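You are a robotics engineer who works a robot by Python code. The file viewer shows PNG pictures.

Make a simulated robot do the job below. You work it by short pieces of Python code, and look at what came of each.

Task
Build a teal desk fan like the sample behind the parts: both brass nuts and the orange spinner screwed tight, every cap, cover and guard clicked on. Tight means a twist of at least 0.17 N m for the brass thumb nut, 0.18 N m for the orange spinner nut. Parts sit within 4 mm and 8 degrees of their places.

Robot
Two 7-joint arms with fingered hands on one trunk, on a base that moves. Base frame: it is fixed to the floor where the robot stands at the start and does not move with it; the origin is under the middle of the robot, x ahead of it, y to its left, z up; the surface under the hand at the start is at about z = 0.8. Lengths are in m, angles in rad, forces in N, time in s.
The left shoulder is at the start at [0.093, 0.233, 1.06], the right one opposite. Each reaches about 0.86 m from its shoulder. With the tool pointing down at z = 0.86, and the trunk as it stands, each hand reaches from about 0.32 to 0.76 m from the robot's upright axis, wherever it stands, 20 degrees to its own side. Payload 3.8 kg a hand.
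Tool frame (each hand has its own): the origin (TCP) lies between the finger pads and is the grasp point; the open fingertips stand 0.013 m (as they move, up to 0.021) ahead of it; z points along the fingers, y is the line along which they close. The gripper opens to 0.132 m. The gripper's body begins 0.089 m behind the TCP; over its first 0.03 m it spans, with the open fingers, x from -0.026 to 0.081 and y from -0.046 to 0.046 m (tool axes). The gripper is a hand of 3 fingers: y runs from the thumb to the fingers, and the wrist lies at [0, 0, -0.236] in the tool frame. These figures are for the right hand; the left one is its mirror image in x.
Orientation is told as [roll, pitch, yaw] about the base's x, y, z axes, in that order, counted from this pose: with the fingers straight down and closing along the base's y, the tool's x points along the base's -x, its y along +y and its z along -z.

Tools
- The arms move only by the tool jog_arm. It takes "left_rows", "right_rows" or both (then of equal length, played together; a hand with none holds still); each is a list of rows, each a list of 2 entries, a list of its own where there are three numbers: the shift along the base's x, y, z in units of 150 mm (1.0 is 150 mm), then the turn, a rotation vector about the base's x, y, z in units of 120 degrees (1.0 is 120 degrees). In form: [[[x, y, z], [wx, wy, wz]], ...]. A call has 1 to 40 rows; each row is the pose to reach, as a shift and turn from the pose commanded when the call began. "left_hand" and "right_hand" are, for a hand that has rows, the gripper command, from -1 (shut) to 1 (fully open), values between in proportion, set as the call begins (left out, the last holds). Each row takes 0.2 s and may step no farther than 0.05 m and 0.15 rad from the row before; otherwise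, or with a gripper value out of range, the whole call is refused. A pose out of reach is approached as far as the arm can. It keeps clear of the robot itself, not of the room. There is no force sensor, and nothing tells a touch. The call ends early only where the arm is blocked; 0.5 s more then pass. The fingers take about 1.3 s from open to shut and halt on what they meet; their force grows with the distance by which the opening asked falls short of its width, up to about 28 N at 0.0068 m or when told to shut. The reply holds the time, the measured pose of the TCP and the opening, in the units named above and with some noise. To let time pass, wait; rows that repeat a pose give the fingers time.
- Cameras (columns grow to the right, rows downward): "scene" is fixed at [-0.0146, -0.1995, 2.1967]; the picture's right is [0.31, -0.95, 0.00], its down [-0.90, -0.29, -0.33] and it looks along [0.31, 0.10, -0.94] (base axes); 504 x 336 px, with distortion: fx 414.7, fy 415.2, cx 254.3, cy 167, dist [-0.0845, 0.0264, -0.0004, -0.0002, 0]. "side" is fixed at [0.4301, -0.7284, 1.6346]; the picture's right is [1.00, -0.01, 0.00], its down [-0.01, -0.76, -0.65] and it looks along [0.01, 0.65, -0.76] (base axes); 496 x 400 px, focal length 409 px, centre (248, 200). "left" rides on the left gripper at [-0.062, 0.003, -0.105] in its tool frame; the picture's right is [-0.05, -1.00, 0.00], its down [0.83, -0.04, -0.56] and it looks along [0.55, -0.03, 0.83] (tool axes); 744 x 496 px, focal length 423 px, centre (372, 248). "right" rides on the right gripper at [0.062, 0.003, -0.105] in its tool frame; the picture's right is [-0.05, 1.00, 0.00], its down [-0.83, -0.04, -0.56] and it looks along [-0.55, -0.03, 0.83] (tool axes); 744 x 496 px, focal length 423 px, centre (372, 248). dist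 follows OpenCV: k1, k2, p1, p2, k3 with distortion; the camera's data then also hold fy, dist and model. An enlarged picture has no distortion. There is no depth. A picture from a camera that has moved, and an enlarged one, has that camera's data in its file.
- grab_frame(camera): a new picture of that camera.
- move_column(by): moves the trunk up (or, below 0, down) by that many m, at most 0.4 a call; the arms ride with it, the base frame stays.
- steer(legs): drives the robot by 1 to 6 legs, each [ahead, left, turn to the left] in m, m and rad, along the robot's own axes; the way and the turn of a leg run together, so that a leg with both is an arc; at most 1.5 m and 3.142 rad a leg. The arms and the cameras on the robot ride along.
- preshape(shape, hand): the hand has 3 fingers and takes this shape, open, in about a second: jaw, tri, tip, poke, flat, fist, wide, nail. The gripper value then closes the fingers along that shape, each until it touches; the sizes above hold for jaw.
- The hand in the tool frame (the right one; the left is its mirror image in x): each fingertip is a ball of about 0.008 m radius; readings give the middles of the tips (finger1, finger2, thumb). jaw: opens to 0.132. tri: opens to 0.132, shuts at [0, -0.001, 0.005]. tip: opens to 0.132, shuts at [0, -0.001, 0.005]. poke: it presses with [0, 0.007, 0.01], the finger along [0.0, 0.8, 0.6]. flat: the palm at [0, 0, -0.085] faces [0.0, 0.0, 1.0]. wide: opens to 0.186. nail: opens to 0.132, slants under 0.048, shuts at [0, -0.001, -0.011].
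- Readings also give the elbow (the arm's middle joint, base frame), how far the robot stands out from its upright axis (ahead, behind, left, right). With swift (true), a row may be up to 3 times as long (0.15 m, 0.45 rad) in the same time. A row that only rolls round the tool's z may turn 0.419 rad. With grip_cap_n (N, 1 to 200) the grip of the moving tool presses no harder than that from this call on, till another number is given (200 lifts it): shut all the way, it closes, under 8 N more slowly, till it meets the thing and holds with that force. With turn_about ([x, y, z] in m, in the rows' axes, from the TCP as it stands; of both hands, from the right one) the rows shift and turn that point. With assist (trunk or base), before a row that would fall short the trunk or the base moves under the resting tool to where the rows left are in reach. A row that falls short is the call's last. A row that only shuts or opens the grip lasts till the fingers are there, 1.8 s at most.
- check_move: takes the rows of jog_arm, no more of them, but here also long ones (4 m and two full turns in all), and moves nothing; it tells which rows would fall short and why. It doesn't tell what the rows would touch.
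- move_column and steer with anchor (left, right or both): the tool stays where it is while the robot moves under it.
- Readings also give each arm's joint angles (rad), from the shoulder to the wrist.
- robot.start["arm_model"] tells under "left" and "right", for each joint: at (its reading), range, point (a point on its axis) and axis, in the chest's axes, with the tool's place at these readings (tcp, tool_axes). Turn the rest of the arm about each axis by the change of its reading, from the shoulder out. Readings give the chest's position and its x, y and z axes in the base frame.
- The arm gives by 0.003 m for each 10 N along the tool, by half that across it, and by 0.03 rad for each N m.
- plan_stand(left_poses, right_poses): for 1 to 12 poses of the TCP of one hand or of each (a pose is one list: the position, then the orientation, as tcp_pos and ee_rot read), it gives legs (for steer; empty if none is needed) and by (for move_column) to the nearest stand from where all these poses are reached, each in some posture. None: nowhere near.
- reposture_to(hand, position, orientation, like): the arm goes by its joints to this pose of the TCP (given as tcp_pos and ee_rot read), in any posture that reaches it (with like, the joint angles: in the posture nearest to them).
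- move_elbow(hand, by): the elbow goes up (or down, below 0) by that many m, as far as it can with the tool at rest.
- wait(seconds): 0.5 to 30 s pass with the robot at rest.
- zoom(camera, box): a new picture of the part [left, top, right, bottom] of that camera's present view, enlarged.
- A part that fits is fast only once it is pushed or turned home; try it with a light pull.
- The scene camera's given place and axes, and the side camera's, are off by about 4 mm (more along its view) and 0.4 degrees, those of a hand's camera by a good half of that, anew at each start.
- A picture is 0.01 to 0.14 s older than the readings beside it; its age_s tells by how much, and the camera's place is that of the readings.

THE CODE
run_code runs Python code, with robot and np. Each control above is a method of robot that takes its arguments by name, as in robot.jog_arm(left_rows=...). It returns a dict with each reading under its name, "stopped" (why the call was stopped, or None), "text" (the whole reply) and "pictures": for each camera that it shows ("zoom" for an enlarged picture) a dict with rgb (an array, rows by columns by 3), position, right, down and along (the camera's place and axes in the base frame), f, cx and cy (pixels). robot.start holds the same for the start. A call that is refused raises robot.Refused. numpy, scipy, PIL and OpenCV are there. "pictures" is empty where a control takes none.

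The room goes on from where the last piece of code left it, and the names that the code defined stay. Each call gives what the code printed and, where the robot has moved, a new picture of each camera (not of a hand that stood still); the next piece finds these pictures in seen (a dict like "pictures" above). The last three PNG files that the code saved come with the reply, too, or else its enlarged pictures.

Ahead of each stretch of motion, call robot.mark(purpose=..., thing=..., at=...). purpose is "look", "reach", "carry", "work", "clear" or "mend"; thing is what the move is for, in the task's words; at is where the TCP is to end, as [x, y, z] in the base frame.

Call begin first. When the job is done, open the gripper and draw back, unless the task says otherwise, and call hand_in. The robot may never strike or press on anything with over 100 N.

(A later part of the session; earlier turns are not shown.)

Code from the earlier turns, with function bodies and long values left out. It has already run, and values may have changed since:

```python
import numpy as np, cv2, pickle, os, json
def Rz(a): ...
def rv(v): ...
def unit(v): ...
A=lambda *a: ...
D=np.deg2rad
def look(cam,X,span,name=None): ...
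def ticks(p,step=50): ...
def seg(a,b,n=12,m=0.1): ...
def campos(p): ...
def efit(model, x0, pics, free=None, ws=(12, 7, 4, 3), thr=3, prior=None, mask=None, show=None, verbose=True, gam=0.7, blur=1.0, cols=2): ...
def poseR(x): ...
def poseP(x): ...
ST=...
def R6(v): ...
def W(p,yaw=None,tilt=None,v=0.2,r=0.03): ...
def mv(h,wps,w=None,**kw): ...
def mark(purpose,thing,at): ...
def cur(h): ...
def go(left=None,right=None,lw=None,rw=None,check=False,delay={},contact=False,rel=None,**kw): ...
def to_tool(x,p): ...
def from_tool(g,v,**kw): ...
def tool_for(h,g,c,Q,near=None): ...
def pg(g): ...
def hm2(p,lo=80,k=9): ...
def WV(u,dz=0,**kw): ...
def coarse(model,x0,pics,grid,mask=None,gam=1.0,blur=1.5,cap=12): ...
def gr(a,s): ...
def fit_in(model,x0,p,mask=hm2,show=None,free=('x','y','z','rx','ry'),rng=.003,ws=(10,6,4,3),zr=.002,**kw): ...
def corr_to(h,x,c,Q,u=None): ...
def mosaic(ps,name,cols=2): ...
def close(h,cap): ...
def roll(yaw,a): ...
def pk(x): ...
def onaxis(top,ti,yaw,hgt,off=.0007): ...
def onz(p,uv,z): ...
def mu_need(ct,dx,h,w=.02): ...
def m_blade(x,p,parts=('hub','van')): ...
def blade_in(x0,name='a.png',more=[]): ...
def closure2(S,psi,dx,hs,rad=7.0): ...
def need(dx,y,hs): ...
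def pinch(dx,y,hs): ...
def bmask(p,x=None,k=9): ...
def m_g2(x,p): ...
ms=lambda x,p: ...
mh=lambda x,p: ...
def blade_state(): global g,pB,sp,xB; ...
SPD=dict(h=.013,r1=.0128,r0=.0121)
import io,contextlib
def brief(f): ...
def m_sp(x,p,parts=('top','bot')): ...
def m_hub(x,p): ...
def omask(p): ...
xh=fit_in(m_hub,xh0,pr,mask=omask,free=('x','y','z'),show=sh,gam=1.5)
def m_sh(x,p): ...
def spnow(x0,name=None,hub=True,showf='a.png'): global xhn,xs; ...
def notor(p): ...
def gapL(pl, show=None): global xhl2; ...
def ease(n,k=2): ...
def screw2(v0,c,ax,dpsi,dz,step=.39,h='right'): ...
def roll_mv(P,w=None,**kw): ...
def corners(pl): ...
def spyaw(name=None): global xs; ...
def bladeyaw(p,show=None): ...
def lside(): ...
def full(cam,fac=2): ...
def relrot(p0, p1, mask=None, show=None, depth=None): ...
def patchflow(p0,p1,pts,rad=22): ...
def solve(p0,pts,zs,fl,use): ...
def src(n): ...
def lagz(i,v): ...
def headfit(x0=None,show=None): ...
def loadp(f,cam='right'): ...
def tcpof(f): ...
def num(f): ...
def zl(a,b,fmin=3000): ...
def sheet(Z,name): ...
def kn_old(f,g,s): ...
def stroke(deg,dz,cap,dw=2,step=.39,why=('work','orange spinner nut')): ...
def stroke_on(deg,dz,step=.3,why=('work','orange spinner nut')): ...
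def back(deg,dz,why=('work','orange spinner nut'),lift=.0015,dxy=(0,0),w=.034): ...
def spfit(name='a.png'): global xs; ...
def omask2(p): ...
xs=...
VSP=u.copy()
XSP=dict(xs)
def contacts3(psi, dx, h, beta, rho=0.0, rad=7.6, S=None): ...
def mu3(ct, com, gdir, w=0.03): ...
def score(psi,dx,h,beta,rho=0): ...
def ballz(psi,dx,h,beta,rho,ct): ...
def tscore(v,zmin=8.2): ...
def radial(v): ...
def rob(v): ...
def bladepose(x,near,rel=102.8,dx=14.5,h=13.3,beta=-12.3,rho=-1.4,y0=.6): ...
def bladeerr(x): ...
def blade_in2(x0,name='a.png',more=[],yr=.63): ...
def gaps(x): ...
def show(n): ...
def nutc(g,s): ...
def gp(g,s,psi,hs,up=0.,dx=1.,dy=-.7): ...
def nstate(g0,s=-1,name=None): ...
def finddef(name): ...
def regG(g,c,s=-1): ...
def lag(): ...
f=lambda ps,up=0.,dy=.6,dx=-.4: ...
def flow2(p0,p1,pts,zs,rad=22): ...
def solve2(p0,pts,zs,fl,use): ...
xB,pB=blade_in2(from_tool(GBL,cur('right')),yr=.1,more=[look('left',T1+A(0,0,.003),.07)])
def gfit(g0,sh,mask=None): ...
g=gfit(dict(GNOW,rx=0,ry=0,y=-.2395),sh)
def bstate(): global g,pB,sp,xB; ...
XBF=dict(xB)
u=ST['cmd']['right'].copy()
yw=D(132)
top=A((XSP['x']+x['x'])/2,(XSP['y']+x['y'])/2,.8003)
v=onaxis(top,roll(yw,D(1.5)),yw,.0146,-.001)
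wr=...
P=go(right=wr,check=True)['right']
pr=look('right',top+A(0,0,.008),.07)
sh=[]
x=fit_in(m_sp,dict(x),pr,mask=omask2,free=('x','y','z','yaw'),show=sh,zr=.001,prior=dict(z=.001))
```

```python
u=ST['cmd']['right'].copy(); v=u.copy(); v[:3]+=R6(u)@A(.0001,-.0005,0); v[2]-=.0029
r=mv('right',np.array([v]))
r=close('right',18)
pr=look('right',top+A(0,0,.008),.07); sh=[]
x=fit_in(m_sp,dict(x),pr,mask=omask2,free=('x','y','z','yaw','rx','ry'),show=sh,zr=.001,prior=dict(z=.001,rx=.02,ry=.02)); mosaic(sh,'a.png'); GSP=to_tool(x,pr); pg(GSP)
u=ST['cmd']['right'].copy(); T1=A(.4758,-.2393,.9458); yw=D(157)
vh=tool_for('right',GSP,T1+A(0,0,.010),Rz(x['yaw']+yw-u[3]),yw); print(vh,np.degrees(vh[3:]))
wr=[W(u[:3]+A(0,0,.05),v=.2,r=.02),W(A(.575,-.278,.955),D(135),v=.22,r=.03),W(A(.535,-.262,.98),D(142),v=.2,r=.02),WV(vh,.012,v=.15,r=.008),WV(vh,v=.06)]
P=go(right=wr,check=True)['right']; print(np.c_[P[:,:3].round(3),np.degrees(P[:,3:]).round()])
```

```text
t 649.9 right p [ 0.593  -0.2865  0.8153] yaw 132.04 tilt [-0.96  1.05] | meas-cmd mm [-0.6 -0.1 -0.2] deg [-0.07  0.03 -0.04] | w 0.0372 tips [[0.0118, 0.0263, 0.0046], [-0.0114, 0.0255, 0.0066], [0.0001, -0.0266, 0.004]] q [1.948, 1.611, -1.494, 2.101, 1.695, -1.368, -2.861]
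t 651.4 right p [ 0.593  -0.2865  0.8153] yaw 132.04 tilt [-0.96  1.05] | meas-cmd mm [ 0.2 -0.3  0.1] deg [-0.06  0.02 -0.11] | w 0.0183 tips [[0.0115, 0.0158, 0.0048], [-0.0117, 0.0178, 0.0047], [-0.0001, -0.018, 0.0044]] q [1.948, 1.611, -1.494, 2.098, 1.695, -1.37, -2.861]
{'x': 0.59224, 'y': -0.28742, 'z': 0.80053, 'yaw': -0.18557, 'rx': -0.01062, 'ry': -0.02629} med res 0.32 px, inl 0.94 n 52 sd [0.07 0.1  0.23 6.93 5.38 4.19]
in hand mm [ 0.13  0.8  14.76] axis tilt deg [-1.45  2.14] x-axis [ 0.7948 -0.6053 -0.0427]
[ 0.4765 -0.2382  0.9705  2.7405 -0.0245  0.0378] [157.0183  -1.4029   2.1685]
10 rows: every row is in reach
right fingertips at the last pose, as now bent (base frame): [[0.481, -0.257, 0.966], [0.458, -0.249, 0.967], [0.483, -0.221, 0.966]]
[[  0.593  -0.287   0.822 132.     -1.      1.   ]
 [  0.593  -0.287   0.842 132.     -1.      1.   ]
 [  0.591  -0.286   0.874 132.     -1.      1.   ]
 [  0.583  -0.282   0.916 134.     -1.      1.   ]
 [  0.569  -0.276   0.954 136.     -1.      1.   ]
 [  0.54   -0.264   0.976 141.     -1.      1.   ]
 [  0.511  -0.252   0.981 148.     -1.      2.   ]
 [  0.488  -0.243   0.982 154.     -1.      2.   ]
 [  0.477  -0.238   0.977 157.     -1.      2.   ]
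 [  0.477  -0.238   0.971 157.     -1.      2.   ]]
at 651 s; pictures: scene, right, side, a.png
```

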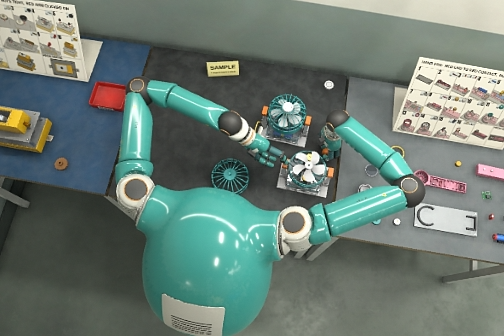

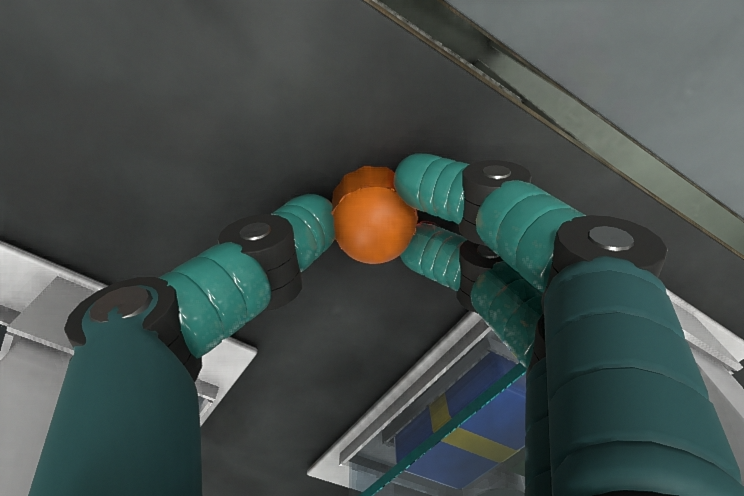

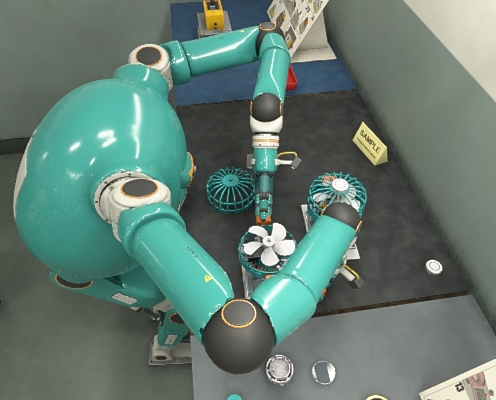

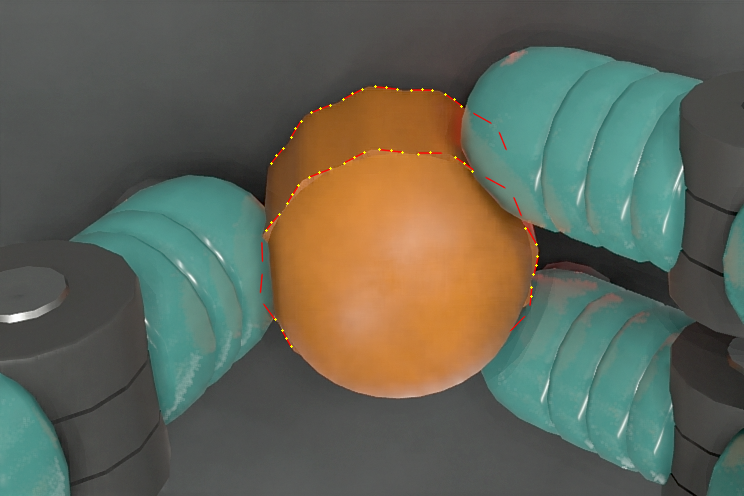

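```python
x2=dict(x,rx=x['rx']*.4,ry=x['ry']*.4); GSP=to_tool(x2,pr)
vh=tool_for('right',GSP,T1+A(0,0,.010),Rz(x['yaw']+yw-u[3]),yw)
wr=[W(u[:3]+A(0,0,.05),v=.2,r=.02),W(A(.575,-.278,.955),D(135),v=.22,r=.03),W(A(.535,-.262,.98),D(142),v=.2,r=.02),WV(vh,.012,v=.15,r=.008),WV(vh,v=.06)]
mark('carry','orange spinner nut',vh)
r=mv('right',wr)
def spstate(name='a.png'):
    global xs,xh,GSP
    pr=look('right',T1+A(0,0,.008),.075); sh=[]
    xs=fit_in(m_sp,from_tool(GSP,cur('right')),pr,free=('x','y','z','yaw','rx','ry'),show=sh,prior=dict(rx=.02,ry=.02,z=.001),zr=.001); GSP=to_tool(xs,pr); pg(GSP)
    xh=fit_in(m_hub,dict(x=.4758,y=-.2395,z=.9349,yaw=0,rx=0,ry=0),pr,mask=omask,free=('x','y'),show=sh,gam=1.5,zr=0,rng=.003)
    print('spinner - hub mm',((poseP(xs)-poseP(xh))*1000).round(2))
    pl=look('left',T1+A(0,0,.004),.06); mosaic(sh+[ticks(pl)],name); return pr,pl
pr,pl=spstate()
```

```text
t 653.7 right p [ 0.4767 -0.239   0.9713] yaw 157.27 tilt [-1.52  1.34] | meas-cmd mm [ 0.6 -1.4  1.2] deg [ 0.44 -0.27  0.25] | w 0.0177 tips [[0.0114, 0.015, 0.0055], [-0.0125, 0.0158, 0.0052], [-0.0001, -0.0172, 0.0039]] q [2.276, 1.672, -1.208, 2.37, 2.135, -1.709, -2.96]
{'x': 0.47592, 'y': -0.24018, 'z': 0.9562, 'yaw': 0.25678, 'rx': -0.00214, 'ry': -0.02162} med res 0.37 px, inl 0.92 n 52 sd [0.14 0.1  0.34 7.94 6.01 3.93]
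in hand mm [-0.07  0.83 15.1 ] axis tilt deg [-1.84  2.28] x-axis [ 0.7933 -0.6067 -0.0498]
{'x': 0.47701, 'y': -0.2397, 'z': 0.9349, 'yaw': 0.0, 'rx': 0.0, 'ry': 0.0} med res 0.21 px, inl 0.97 n 31 sd [0.03 0.04]
spinner - hub mm [-1.09 -0.48 21.3 ]
at 654 s; pictures: scene, right, side, a.png
```

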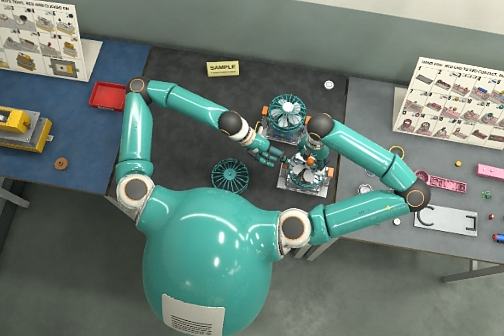

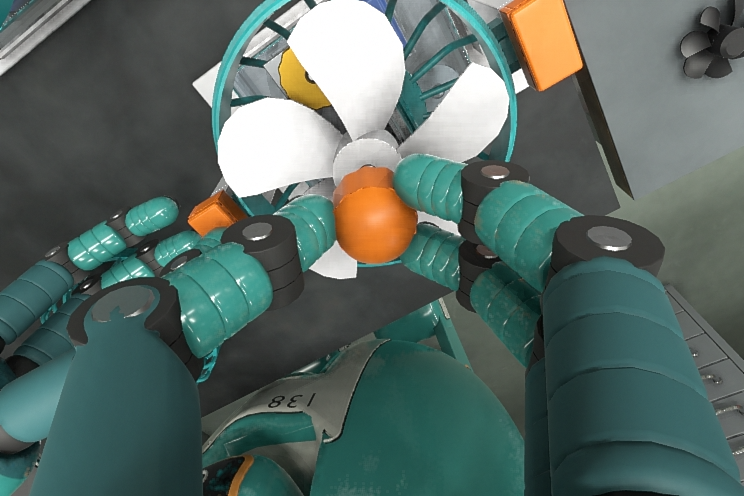

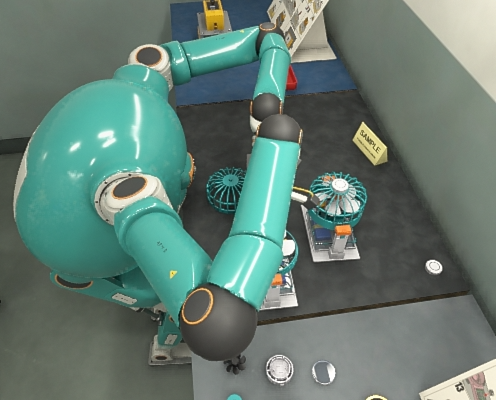

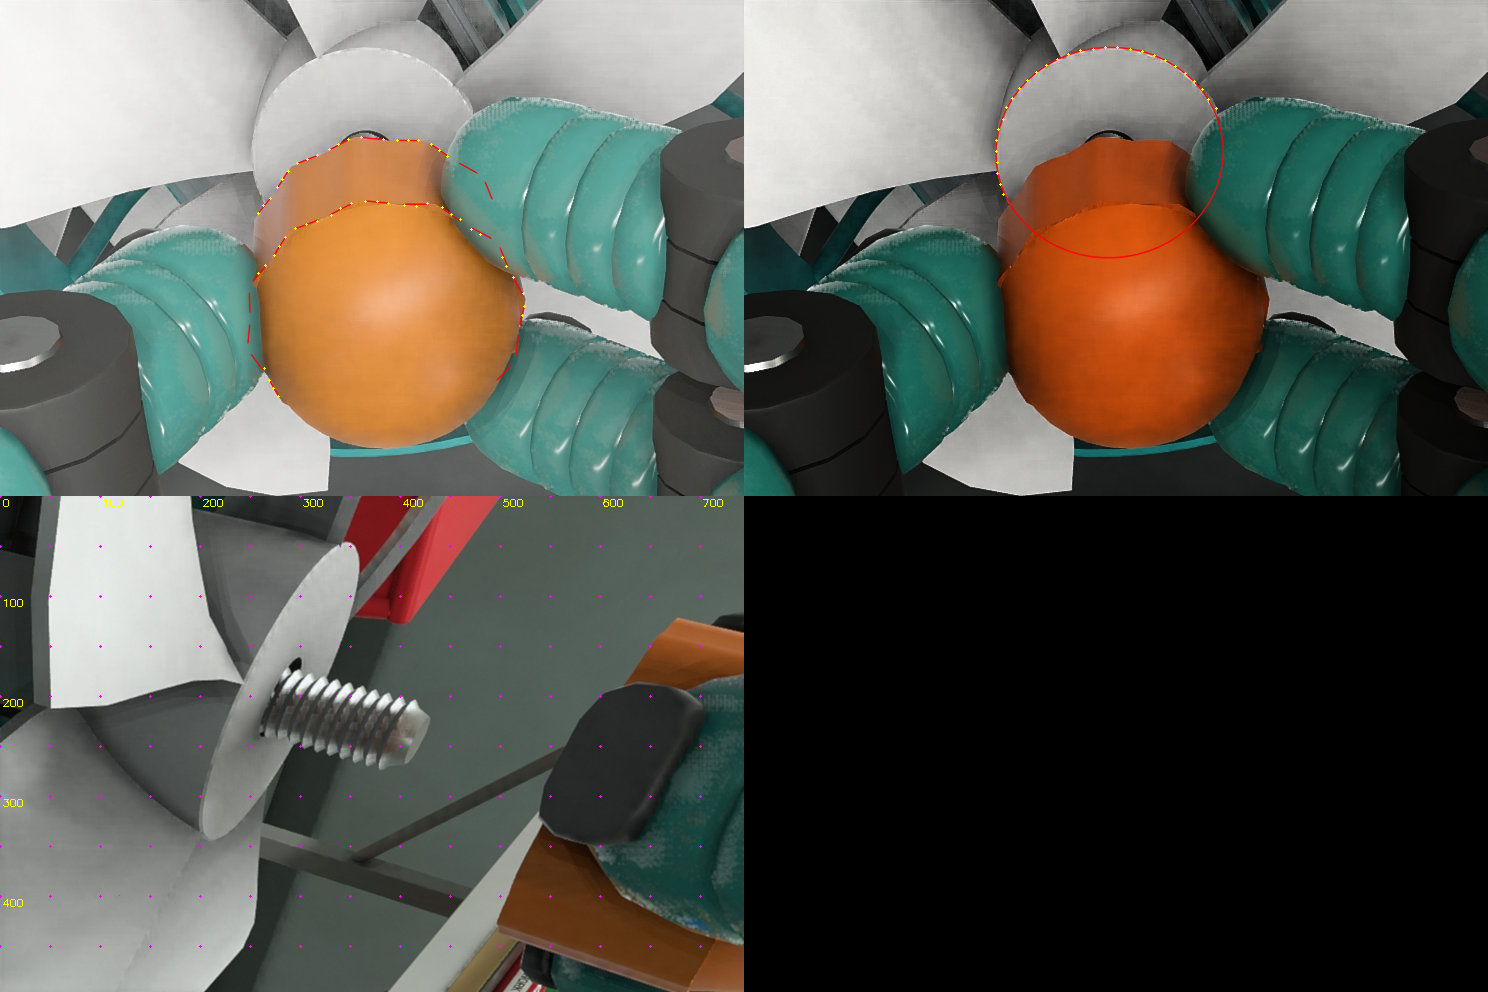

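```python
def leftcheck(pl,name='b.png'):
    sh=[]
    with contextlib.redirect_stdout(io.StringIO()):
        hl=fit_in(m_hub,dict(x=.4765,y=-.236,z=.935,yaw=0,rx=0,ry=0),pl,mask=lambda p:hm2(p)|(cv2.dilate(notor(p),np.ones((7,7)))>0),free=('x','z','ry'),show=sh,gam=1.,rng=.003,prior=dict(ry=.03))
    def ms(x,p):
        R=poseR(x); c=poseP(x); cp=R.T@(campos(p)-c); ac=np.arctan2(cp[1],cp[0]); an=np.arange(25)*np.pi/12; rr=np.where(np.arange(25)%2==0,SPD['r1'],SPD['r0']); V=np.c_[rr*np.cos(an),rr*np.sin(an),0*an]
        vis=p.setdefault('_vis',{}).setdefault('s2',[np.cos((an[i]+an[i+1])/2-ac) for i in range(24)]); o=[seg(c+R@V[i],c+R@V[i+1],4,.15) for i in range(24) if vis[i]>.15]
        lat=p['_vis'].setdefault('s3',[int(np.argmax(s*np.arctan2((V[:,:2]-cp[:2])@A(-np.sin(ac),np.cos(ac)),-(V[:,:2]-cp[:2])@A(np.cos(ac),np.sin(ac))))) for s in (-1,1)])
        return o+[seg(c+R@V[i],c+R@(V[i]+A(0,0,.0128)),14,.06) for i in lat]
    x0=dict(xs); d=poseP(hl)-poseP(xh); x0.update(x=xs['x']+d[0],y=xs['y']+d[1],z=xs['z']+d[2])
    x=coarse(ms,x0,[pl],dict(x=gr(.002,.0001),z=gr(.002,.0001)),omask2,gam=1.)
    x=efit(ms,x,[pl],free=['x','z','ry'],ws=(5,4,3),mask=omask2,show=sh,gam=1.,verbose=False,prior=dict(ry=.05))
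    print('left: spinner-hub mm',((poseP(x)-poseP(hl))*1000).round(2),'ry spinner %.2f hub %.2f'%(np.degrees(x['ry']),np.degrees(hl['ry'])),poseP(hl)); mosaic(sh,name); return x,hl
pl=look('left',T1+A(0,0,.008),.07); xl,hl=leftcheck(pl)
```

```text
left: spinner-hub mm [ 0.76 -0.48 22.39] ry spinner -1.36 hub 0.71 [ 0.4763 -0.235   0.934 ]
at 654 s; pictures: b.png
```

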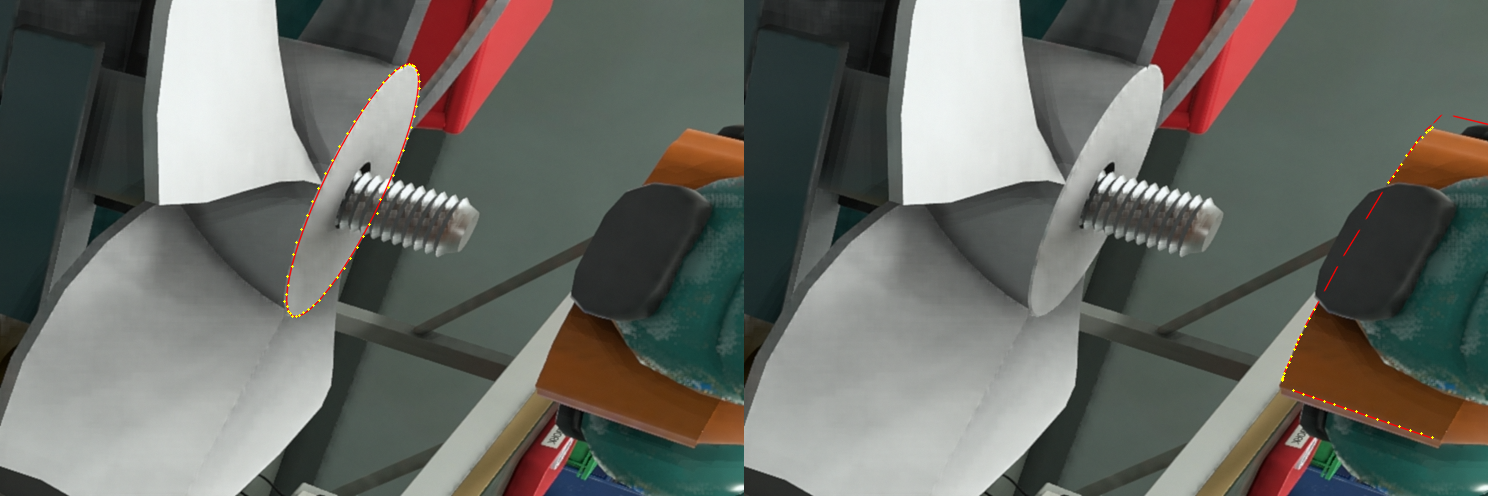

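```python
hubtop=poseP(XBF)+A(0,0,.0144); tip=onz(pB,(516.5,336.5),hubtop[2]+.0108); dT=tip-hubtop; print('shaft tip - hub top mm',dT*1000)
xh2=dict(xh); d=campos(pr)-poseP(xh); c=poseP(xh)-d/d[2]*.0008; print(c); T1=c+dT*A(.7,.7,1); print(T1)
xs2=dict(xs,rx=xs['rx'],ry=D(-1.3))
v=corr_to('right',xs2,T1+A(0,0,.003),rv([0,D(.2),0])@Rz(xs['yaw']),u=ST['cmd']['right']); print(v-ST['cmd']['right'])
r=mv('right',[WV(v,v=.05)],contact='right')
pr,pl=spstate(); xl,hl=leftcheck(look('left',T1+A(0,0,.004),.07))
```

```text
shaft tip - hub top mm [-0.5458  0.1758 10.8   ]
[ 0.4767 -0.2396  0.9341]
[ 0.4763 -0.2394  0.9449]
[ 0.0008  0.0007 -0.0083  0.0004  0.0021  0.0262]
t 654.6 right p [ 0.477  -0.2374  0.9623] yaw 157.01 tilt [-1.33  2.89] | meas-cmd mm [-0.4  0.9 -0.7] deg [-0.28  0.06  0.05] | w 0.0177 tips [[0.0114, 0.015, 0.0055], [-0.0125, 0.0158, 0.0052], [-0.0001, -0.0172, 0.0039]] q [2.248, 1.667, -1.22, 2.365, 2.128, -1.691, -2.964]
{'x': 0.47579, 'y': -0.23845, 'z': 0.94701, 'yaw': 0.24938, 'rx': 0.00238, 'ry': 0.0049} med res 0.34 px, inl 0.91 n 53 sd [0.16 0.12 0.37 8.72 6.35 4.02]
in hand mm [-0.18  0.79 15.33] axis tilt deg [-1.83  2.37] x-axis [ 0.7949 -0.6047 -0.0504]
{'x': 0.47642, 'y': -0.23988, 'z': 0.9349, 'yaw': 0.0, 'rx': 0.0, 'ry': 0.0} med res 0.14 px, inl 1.00 n 25 sd [0.03 0.04]
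spinner - hub mm [-0.63  1.43 12.11]
left: spinner-hub mm [ 0.1   1.43 13.8 ] ry spinner 0.99 hub 0.56 [ 0.4763 -0.235   0.934 ]
at 655 s; pictures: scene, right, side, a.png, b.png
```

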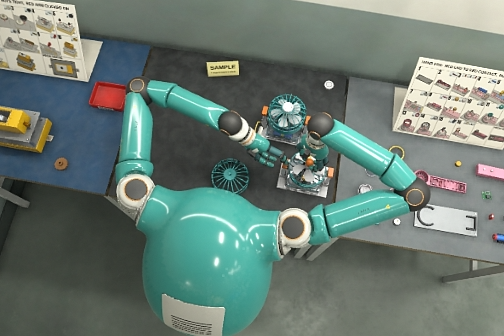

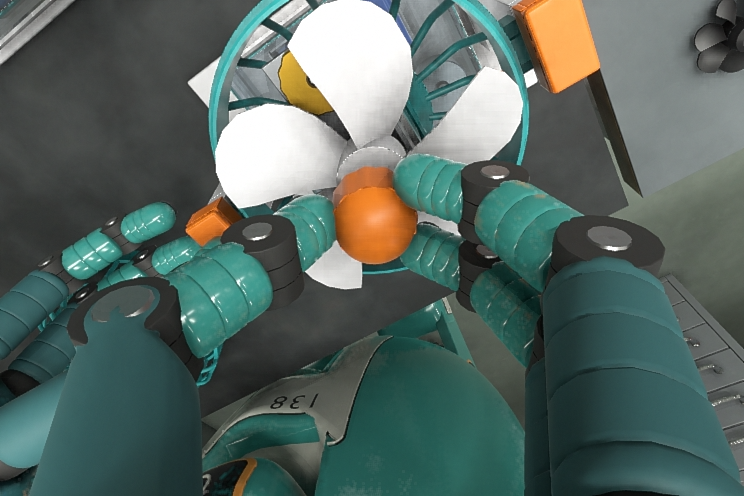

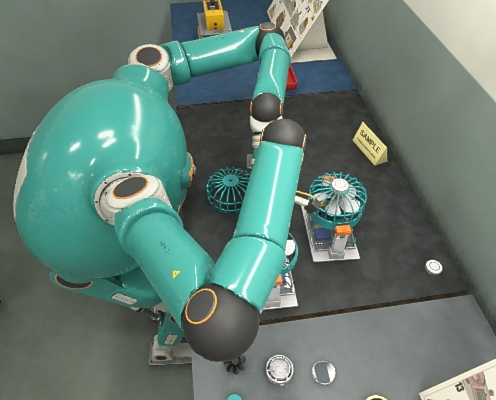

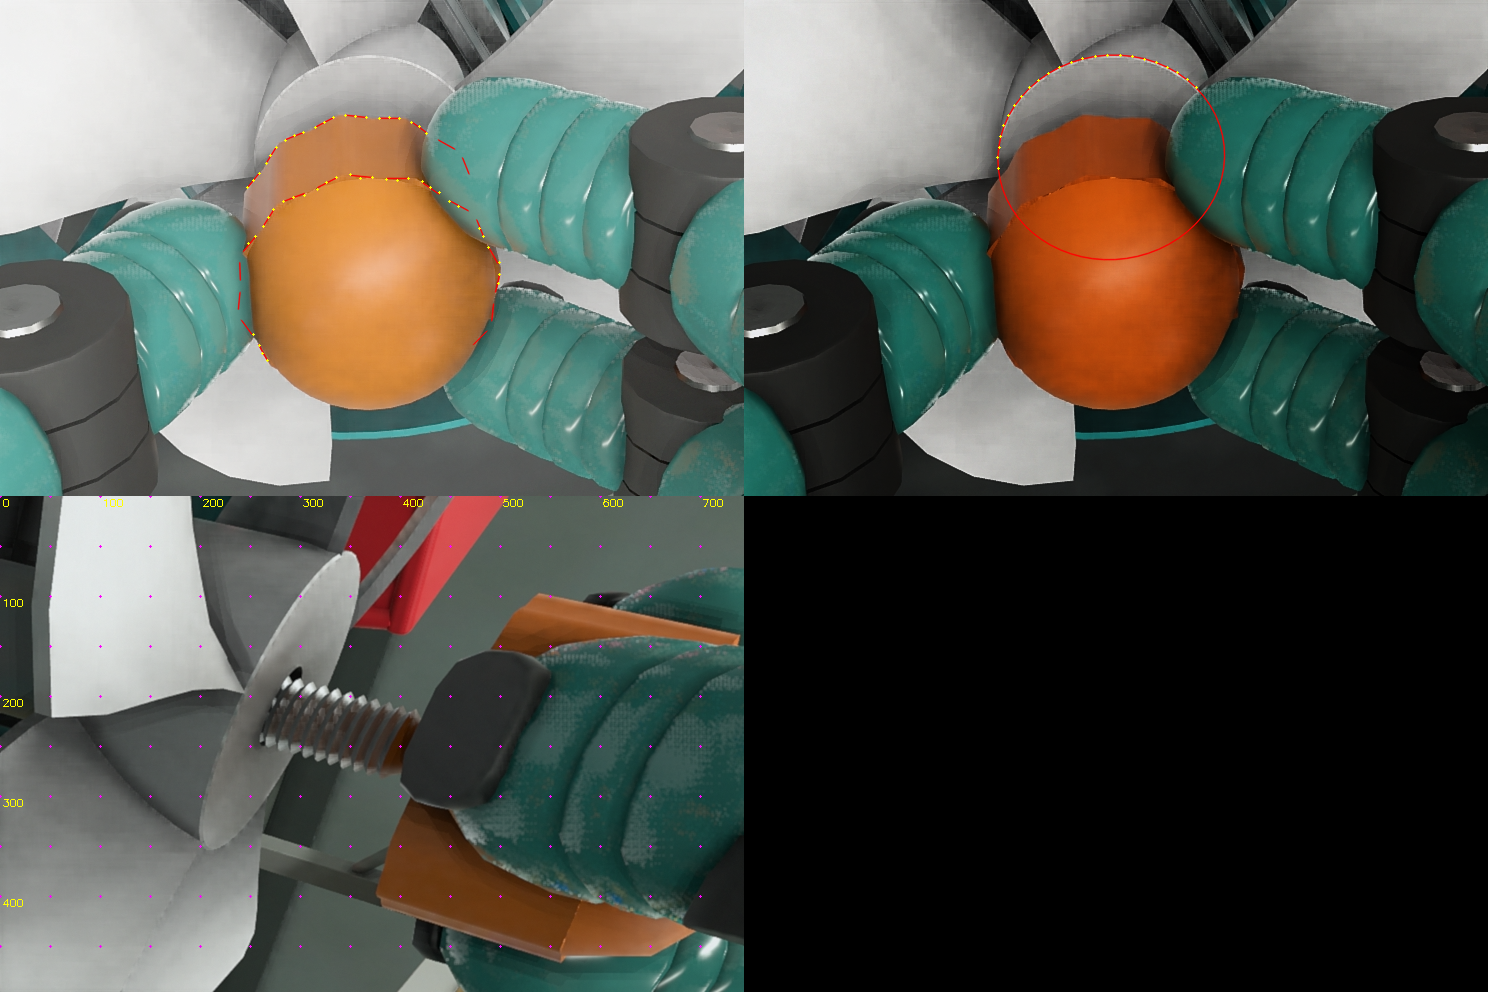

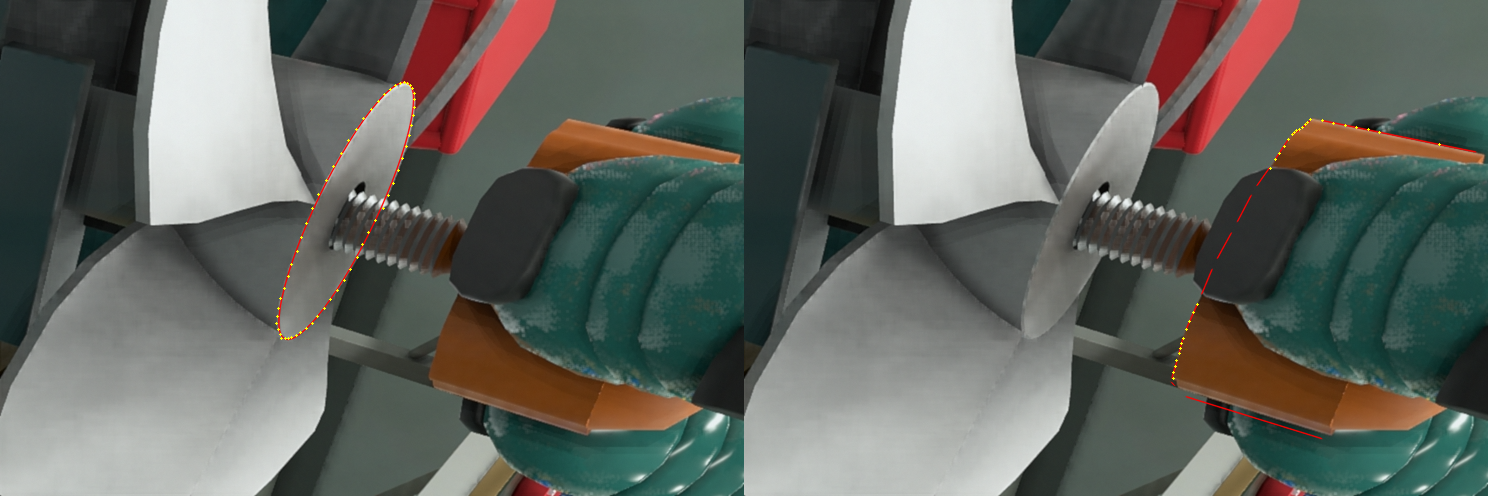

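```python
u=ST['cmd']['right'].copy(); d=A(-.0004,-.0008,0)
r=mv('right',np.array([u+np.r_[d+A(0,0,-z),0,0,0] for z in (.0008,.003,.0055,.0075)]),contact='right')
pr,pl=spstate(); xl,hl=leftcheck(look('left',T1+A(0,0,.0),.07)); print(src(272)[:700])
```

```text
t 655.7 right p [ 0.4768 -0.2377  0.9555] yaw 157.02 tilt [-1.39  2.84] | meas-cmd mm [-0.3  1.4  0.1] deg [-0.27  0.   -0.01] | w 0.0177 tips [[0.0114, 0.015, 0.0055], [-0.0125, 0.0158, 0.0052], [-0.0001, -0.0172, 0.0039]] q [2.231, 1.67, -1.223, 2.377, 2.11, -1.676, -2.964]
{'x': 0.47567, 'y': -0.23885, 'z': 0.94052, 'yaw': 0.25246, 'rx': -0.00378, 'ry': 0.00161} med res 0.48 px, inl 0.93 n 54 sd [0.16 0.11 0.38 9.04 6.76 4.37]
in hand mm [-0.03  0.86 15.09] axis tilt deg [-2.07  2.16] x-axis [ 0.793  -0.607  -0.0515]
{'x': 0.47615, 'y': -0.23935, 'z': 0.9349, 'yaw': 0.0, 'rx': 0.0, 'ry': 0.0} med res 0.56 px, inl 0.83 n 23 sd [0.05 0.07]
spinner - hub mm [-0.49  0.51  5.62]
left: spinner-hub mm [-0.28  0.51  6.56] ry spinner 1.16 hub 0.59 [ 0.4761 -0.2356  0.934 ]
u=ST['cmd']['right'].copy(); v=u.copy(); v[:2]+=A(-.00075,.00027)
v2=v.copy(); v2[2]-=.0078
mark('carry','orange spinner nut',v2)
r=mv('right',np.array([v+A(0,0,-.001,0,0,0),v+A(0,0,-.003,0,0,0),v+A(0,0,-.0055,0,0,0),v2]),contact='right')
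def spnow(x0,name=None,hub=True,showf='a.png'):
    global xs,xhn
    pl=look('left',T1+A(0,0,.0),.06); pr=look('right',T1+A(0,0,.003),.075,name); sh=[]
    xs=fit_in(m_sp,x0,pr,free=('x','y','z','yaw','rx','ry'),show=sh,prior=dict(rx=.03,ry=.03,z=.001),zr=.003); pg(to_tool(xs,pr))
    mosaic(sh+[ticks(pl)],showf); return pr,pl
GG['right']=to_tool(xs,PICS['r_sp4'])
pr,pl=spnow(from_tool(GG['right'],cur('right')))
at 656 s; pictures: scene, right, side, a.png, b.png
```

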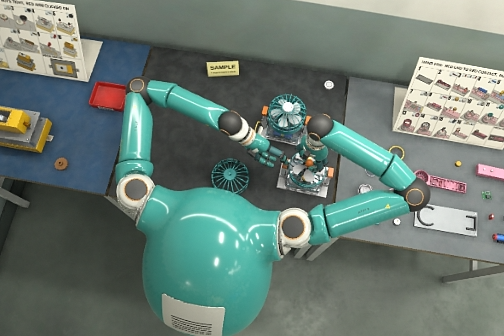

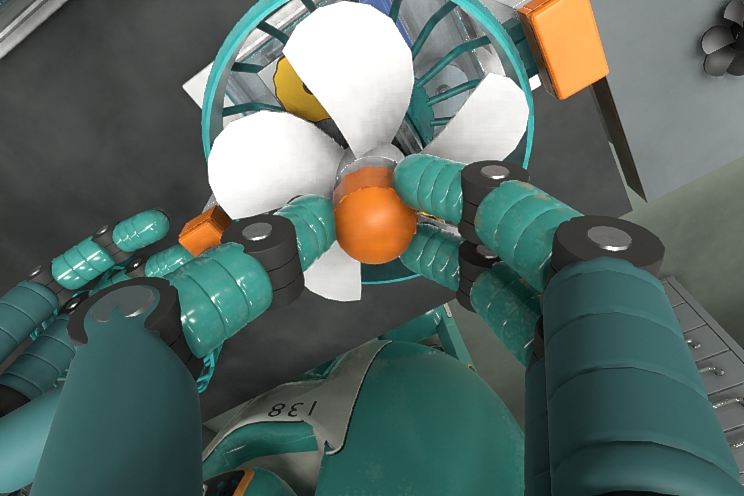

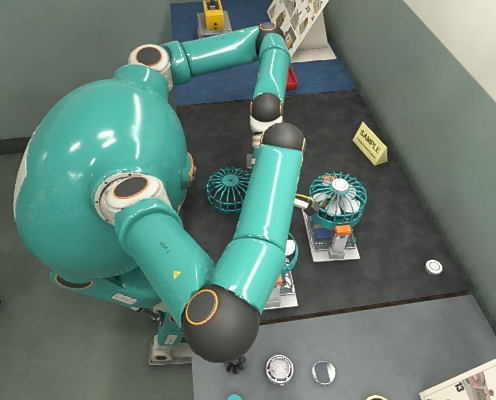

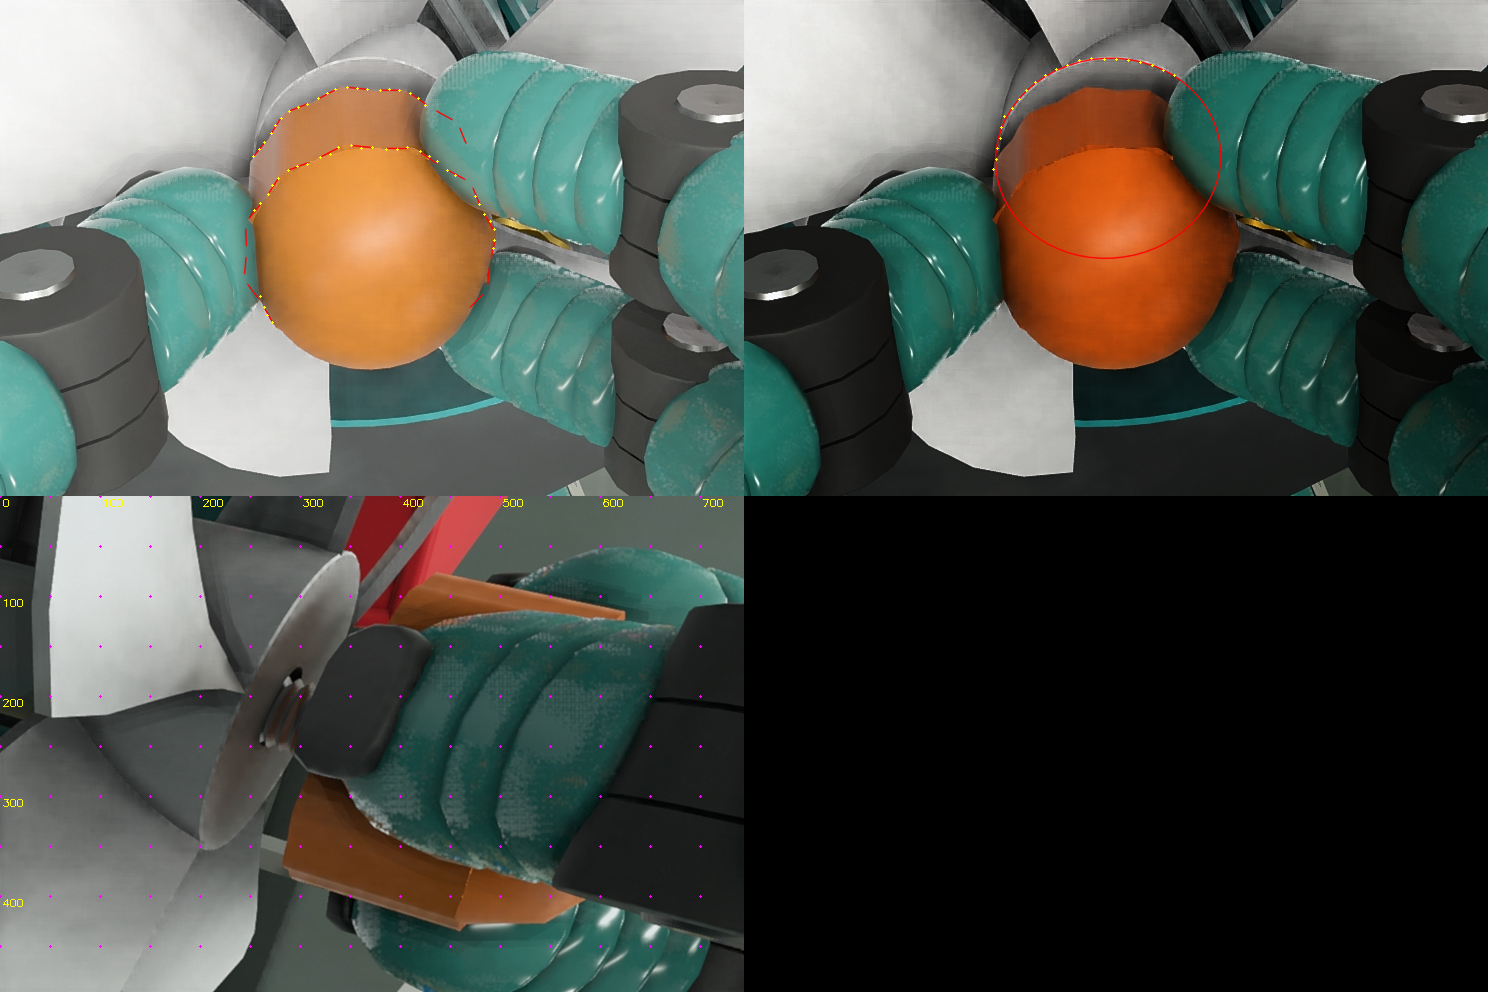

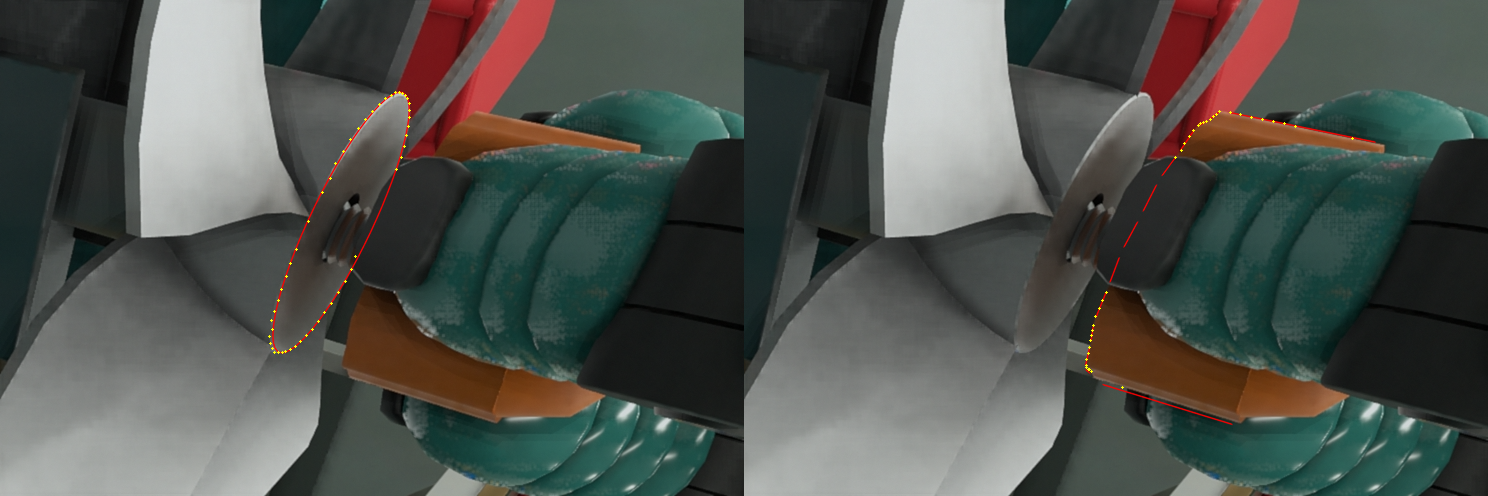

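```python
u=ST['cmd']['right'].copy(); gS=A(-.0001,.0008,.0151); AX=unit(A(.005,.001,1))
r=mv('right',np.array([u+A(-.0001,-.0002,-z,0,0,0) for z in (.0014,.003,.0040)]),contact='right')
pr,pl=spstate(); xl,hl=leftcheck(look('left',T1+A(0,0,.0),.07))
u=ST['cmd']['right'].copy(); c=u[:3]+R6(u)@gS; print(c,poseP(xs))
P=screw2(u,c,AX,D(-330),-.001); _=go(right=P,check=True)
```

```text
t 656.6 right p [ 0.4766 -0.238   0.9526] yaw 157.04 tilt [-1.33  2.91] | meas-cmd mm [-0.3  1.3  1.1] deg [-0.25  0.06  0.07] | w 0.018 tips [[0.0114, 0.015, 0.0055], [-0.0125, 0.0158, 0.0052], [-0.0001, -0.0172, 0.0039]] q [2.224, 1.672, -1.225, 2.384, 2.103, -1.669, -2.964]
{'x': 0.47558, 'y': -0.23913, 'z': 0.93797, 'yaw': 0.25417, 'rx': -0.00653, 'ry': 0.00514} med res 0.36 px, inl 0.87 n 54 sd [0.16 0.11 0.37 9.05 6.4  3.98]
in hand mm [ 0.07  0.81 14.64] axis tilt deg [-2.04  1.9 ] x-axis [ 0.7923 -0.6082 -0.0484]
{'x': 0.47616, 'y': -0.23963, 'z': 0.9349, 'yaw': 0.0, 'rx': 0.0, 'ry': 0.0} med res 0.33 px, inl 0.81 n 21 sd [0.04 0.06]
spinner - hub mm [-0.58  0.5   3.07]
left: spinner-hub mm [-0.59  0.5   3.96] ry spinner 1.15 hub 1.24 [ 0.4764 -0.2356  0.9339]
[ 0.4758 -0.2404  0.9364] [ 0.4756 -0.2391  0.938 ]
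17 rows: every row is in reach
right fingertips at the last pose, as now bent (base frame): [[0.489, -0.251, 0.945], [0.466, -0.255, 0.946], [0.473, -0.221, 0.945]]
at 657 s; pictures: scene, side, a.png, b.png
```

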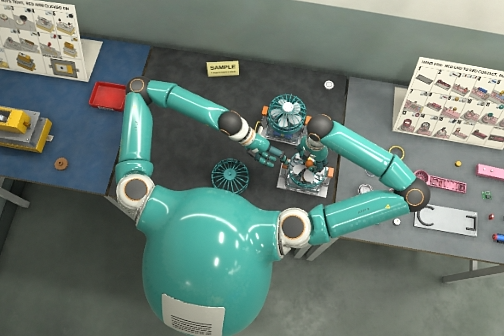

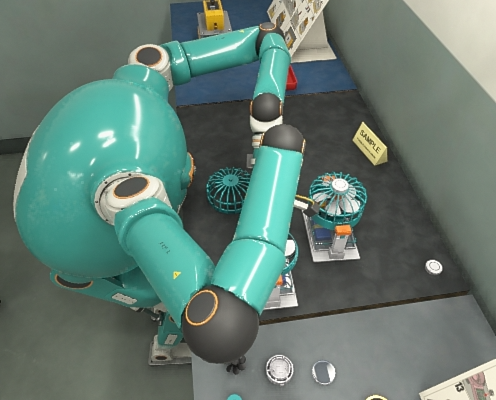

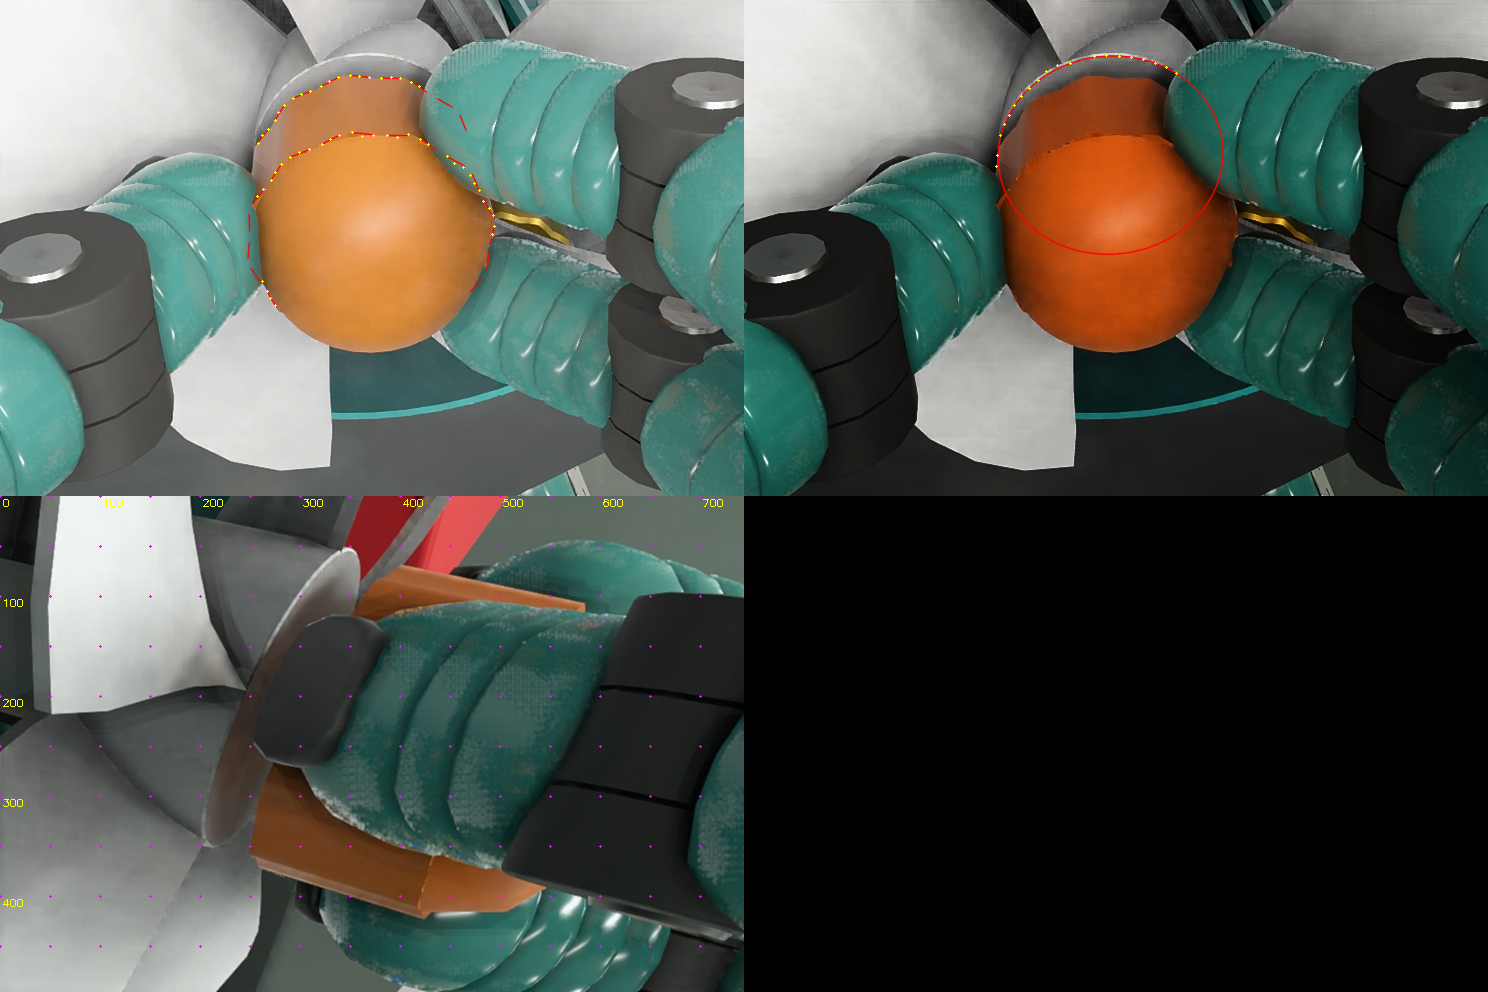

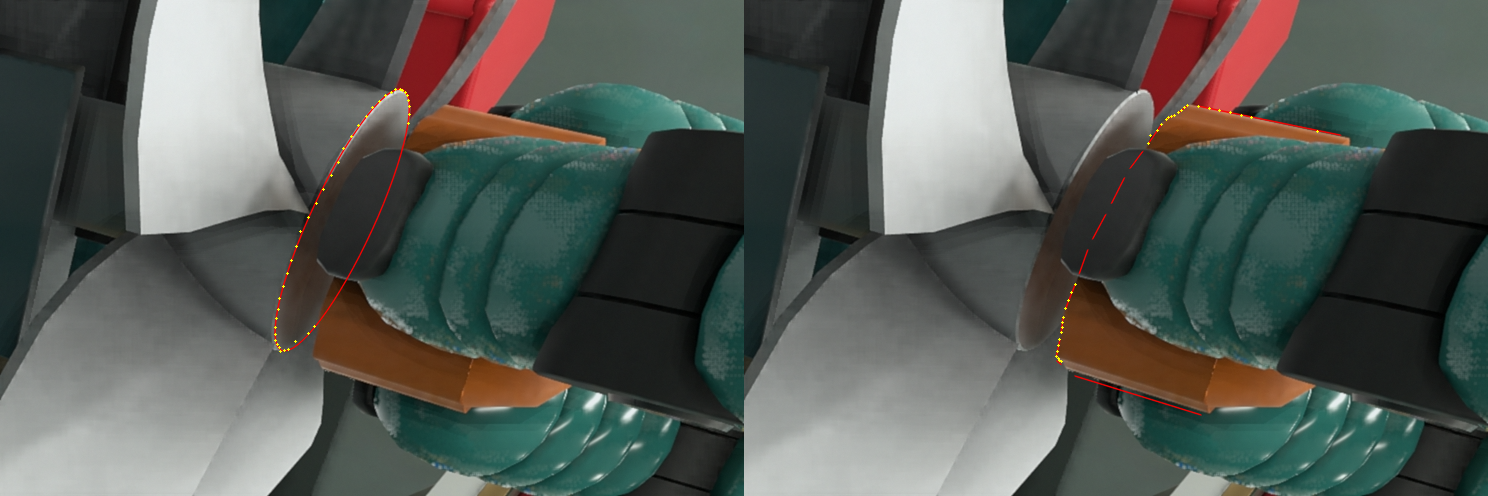

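```python
gS=A(0,.0008,.0147); u=ST['cmd']['right'].copy(); c=u[:3]+R6(u)@gS
P=screw2(u,c,AX,D(-330),-.0005); mark('work','orange spinner nut',P[-1])
r=roll_mv(P,contact='right')
_=spfit(); pl=look('left',T1,.06); corners(pl)
```

```text
t 660.4 right p [ 0.4757 -0.238   0.9509] yaw -173.03 tilt [-2.19  1.86] | meas-cmd mm [-0.6  1.  -0. ] deg [-0.32  0.3   0.02] | w 0.0181 tips [[0.0114, 0.015, 0.0055], [-0.0125, 0.0158, 0.0052], [-0.0001, -0.0172, 0.0039]] q [2.492, 1.677, -1.529, 2.403, 2.089, -1.611, 2.786]
spinner [ 0.4754 -0.2393  0.9365] yaw mod30 15.6 in hand [ 0.1  0.8 14.5]
spinner bottom corners (axial, lateral) mm [(1.57, -12.9)]
at 660 s; pictures: scene, right, side, a.png
```

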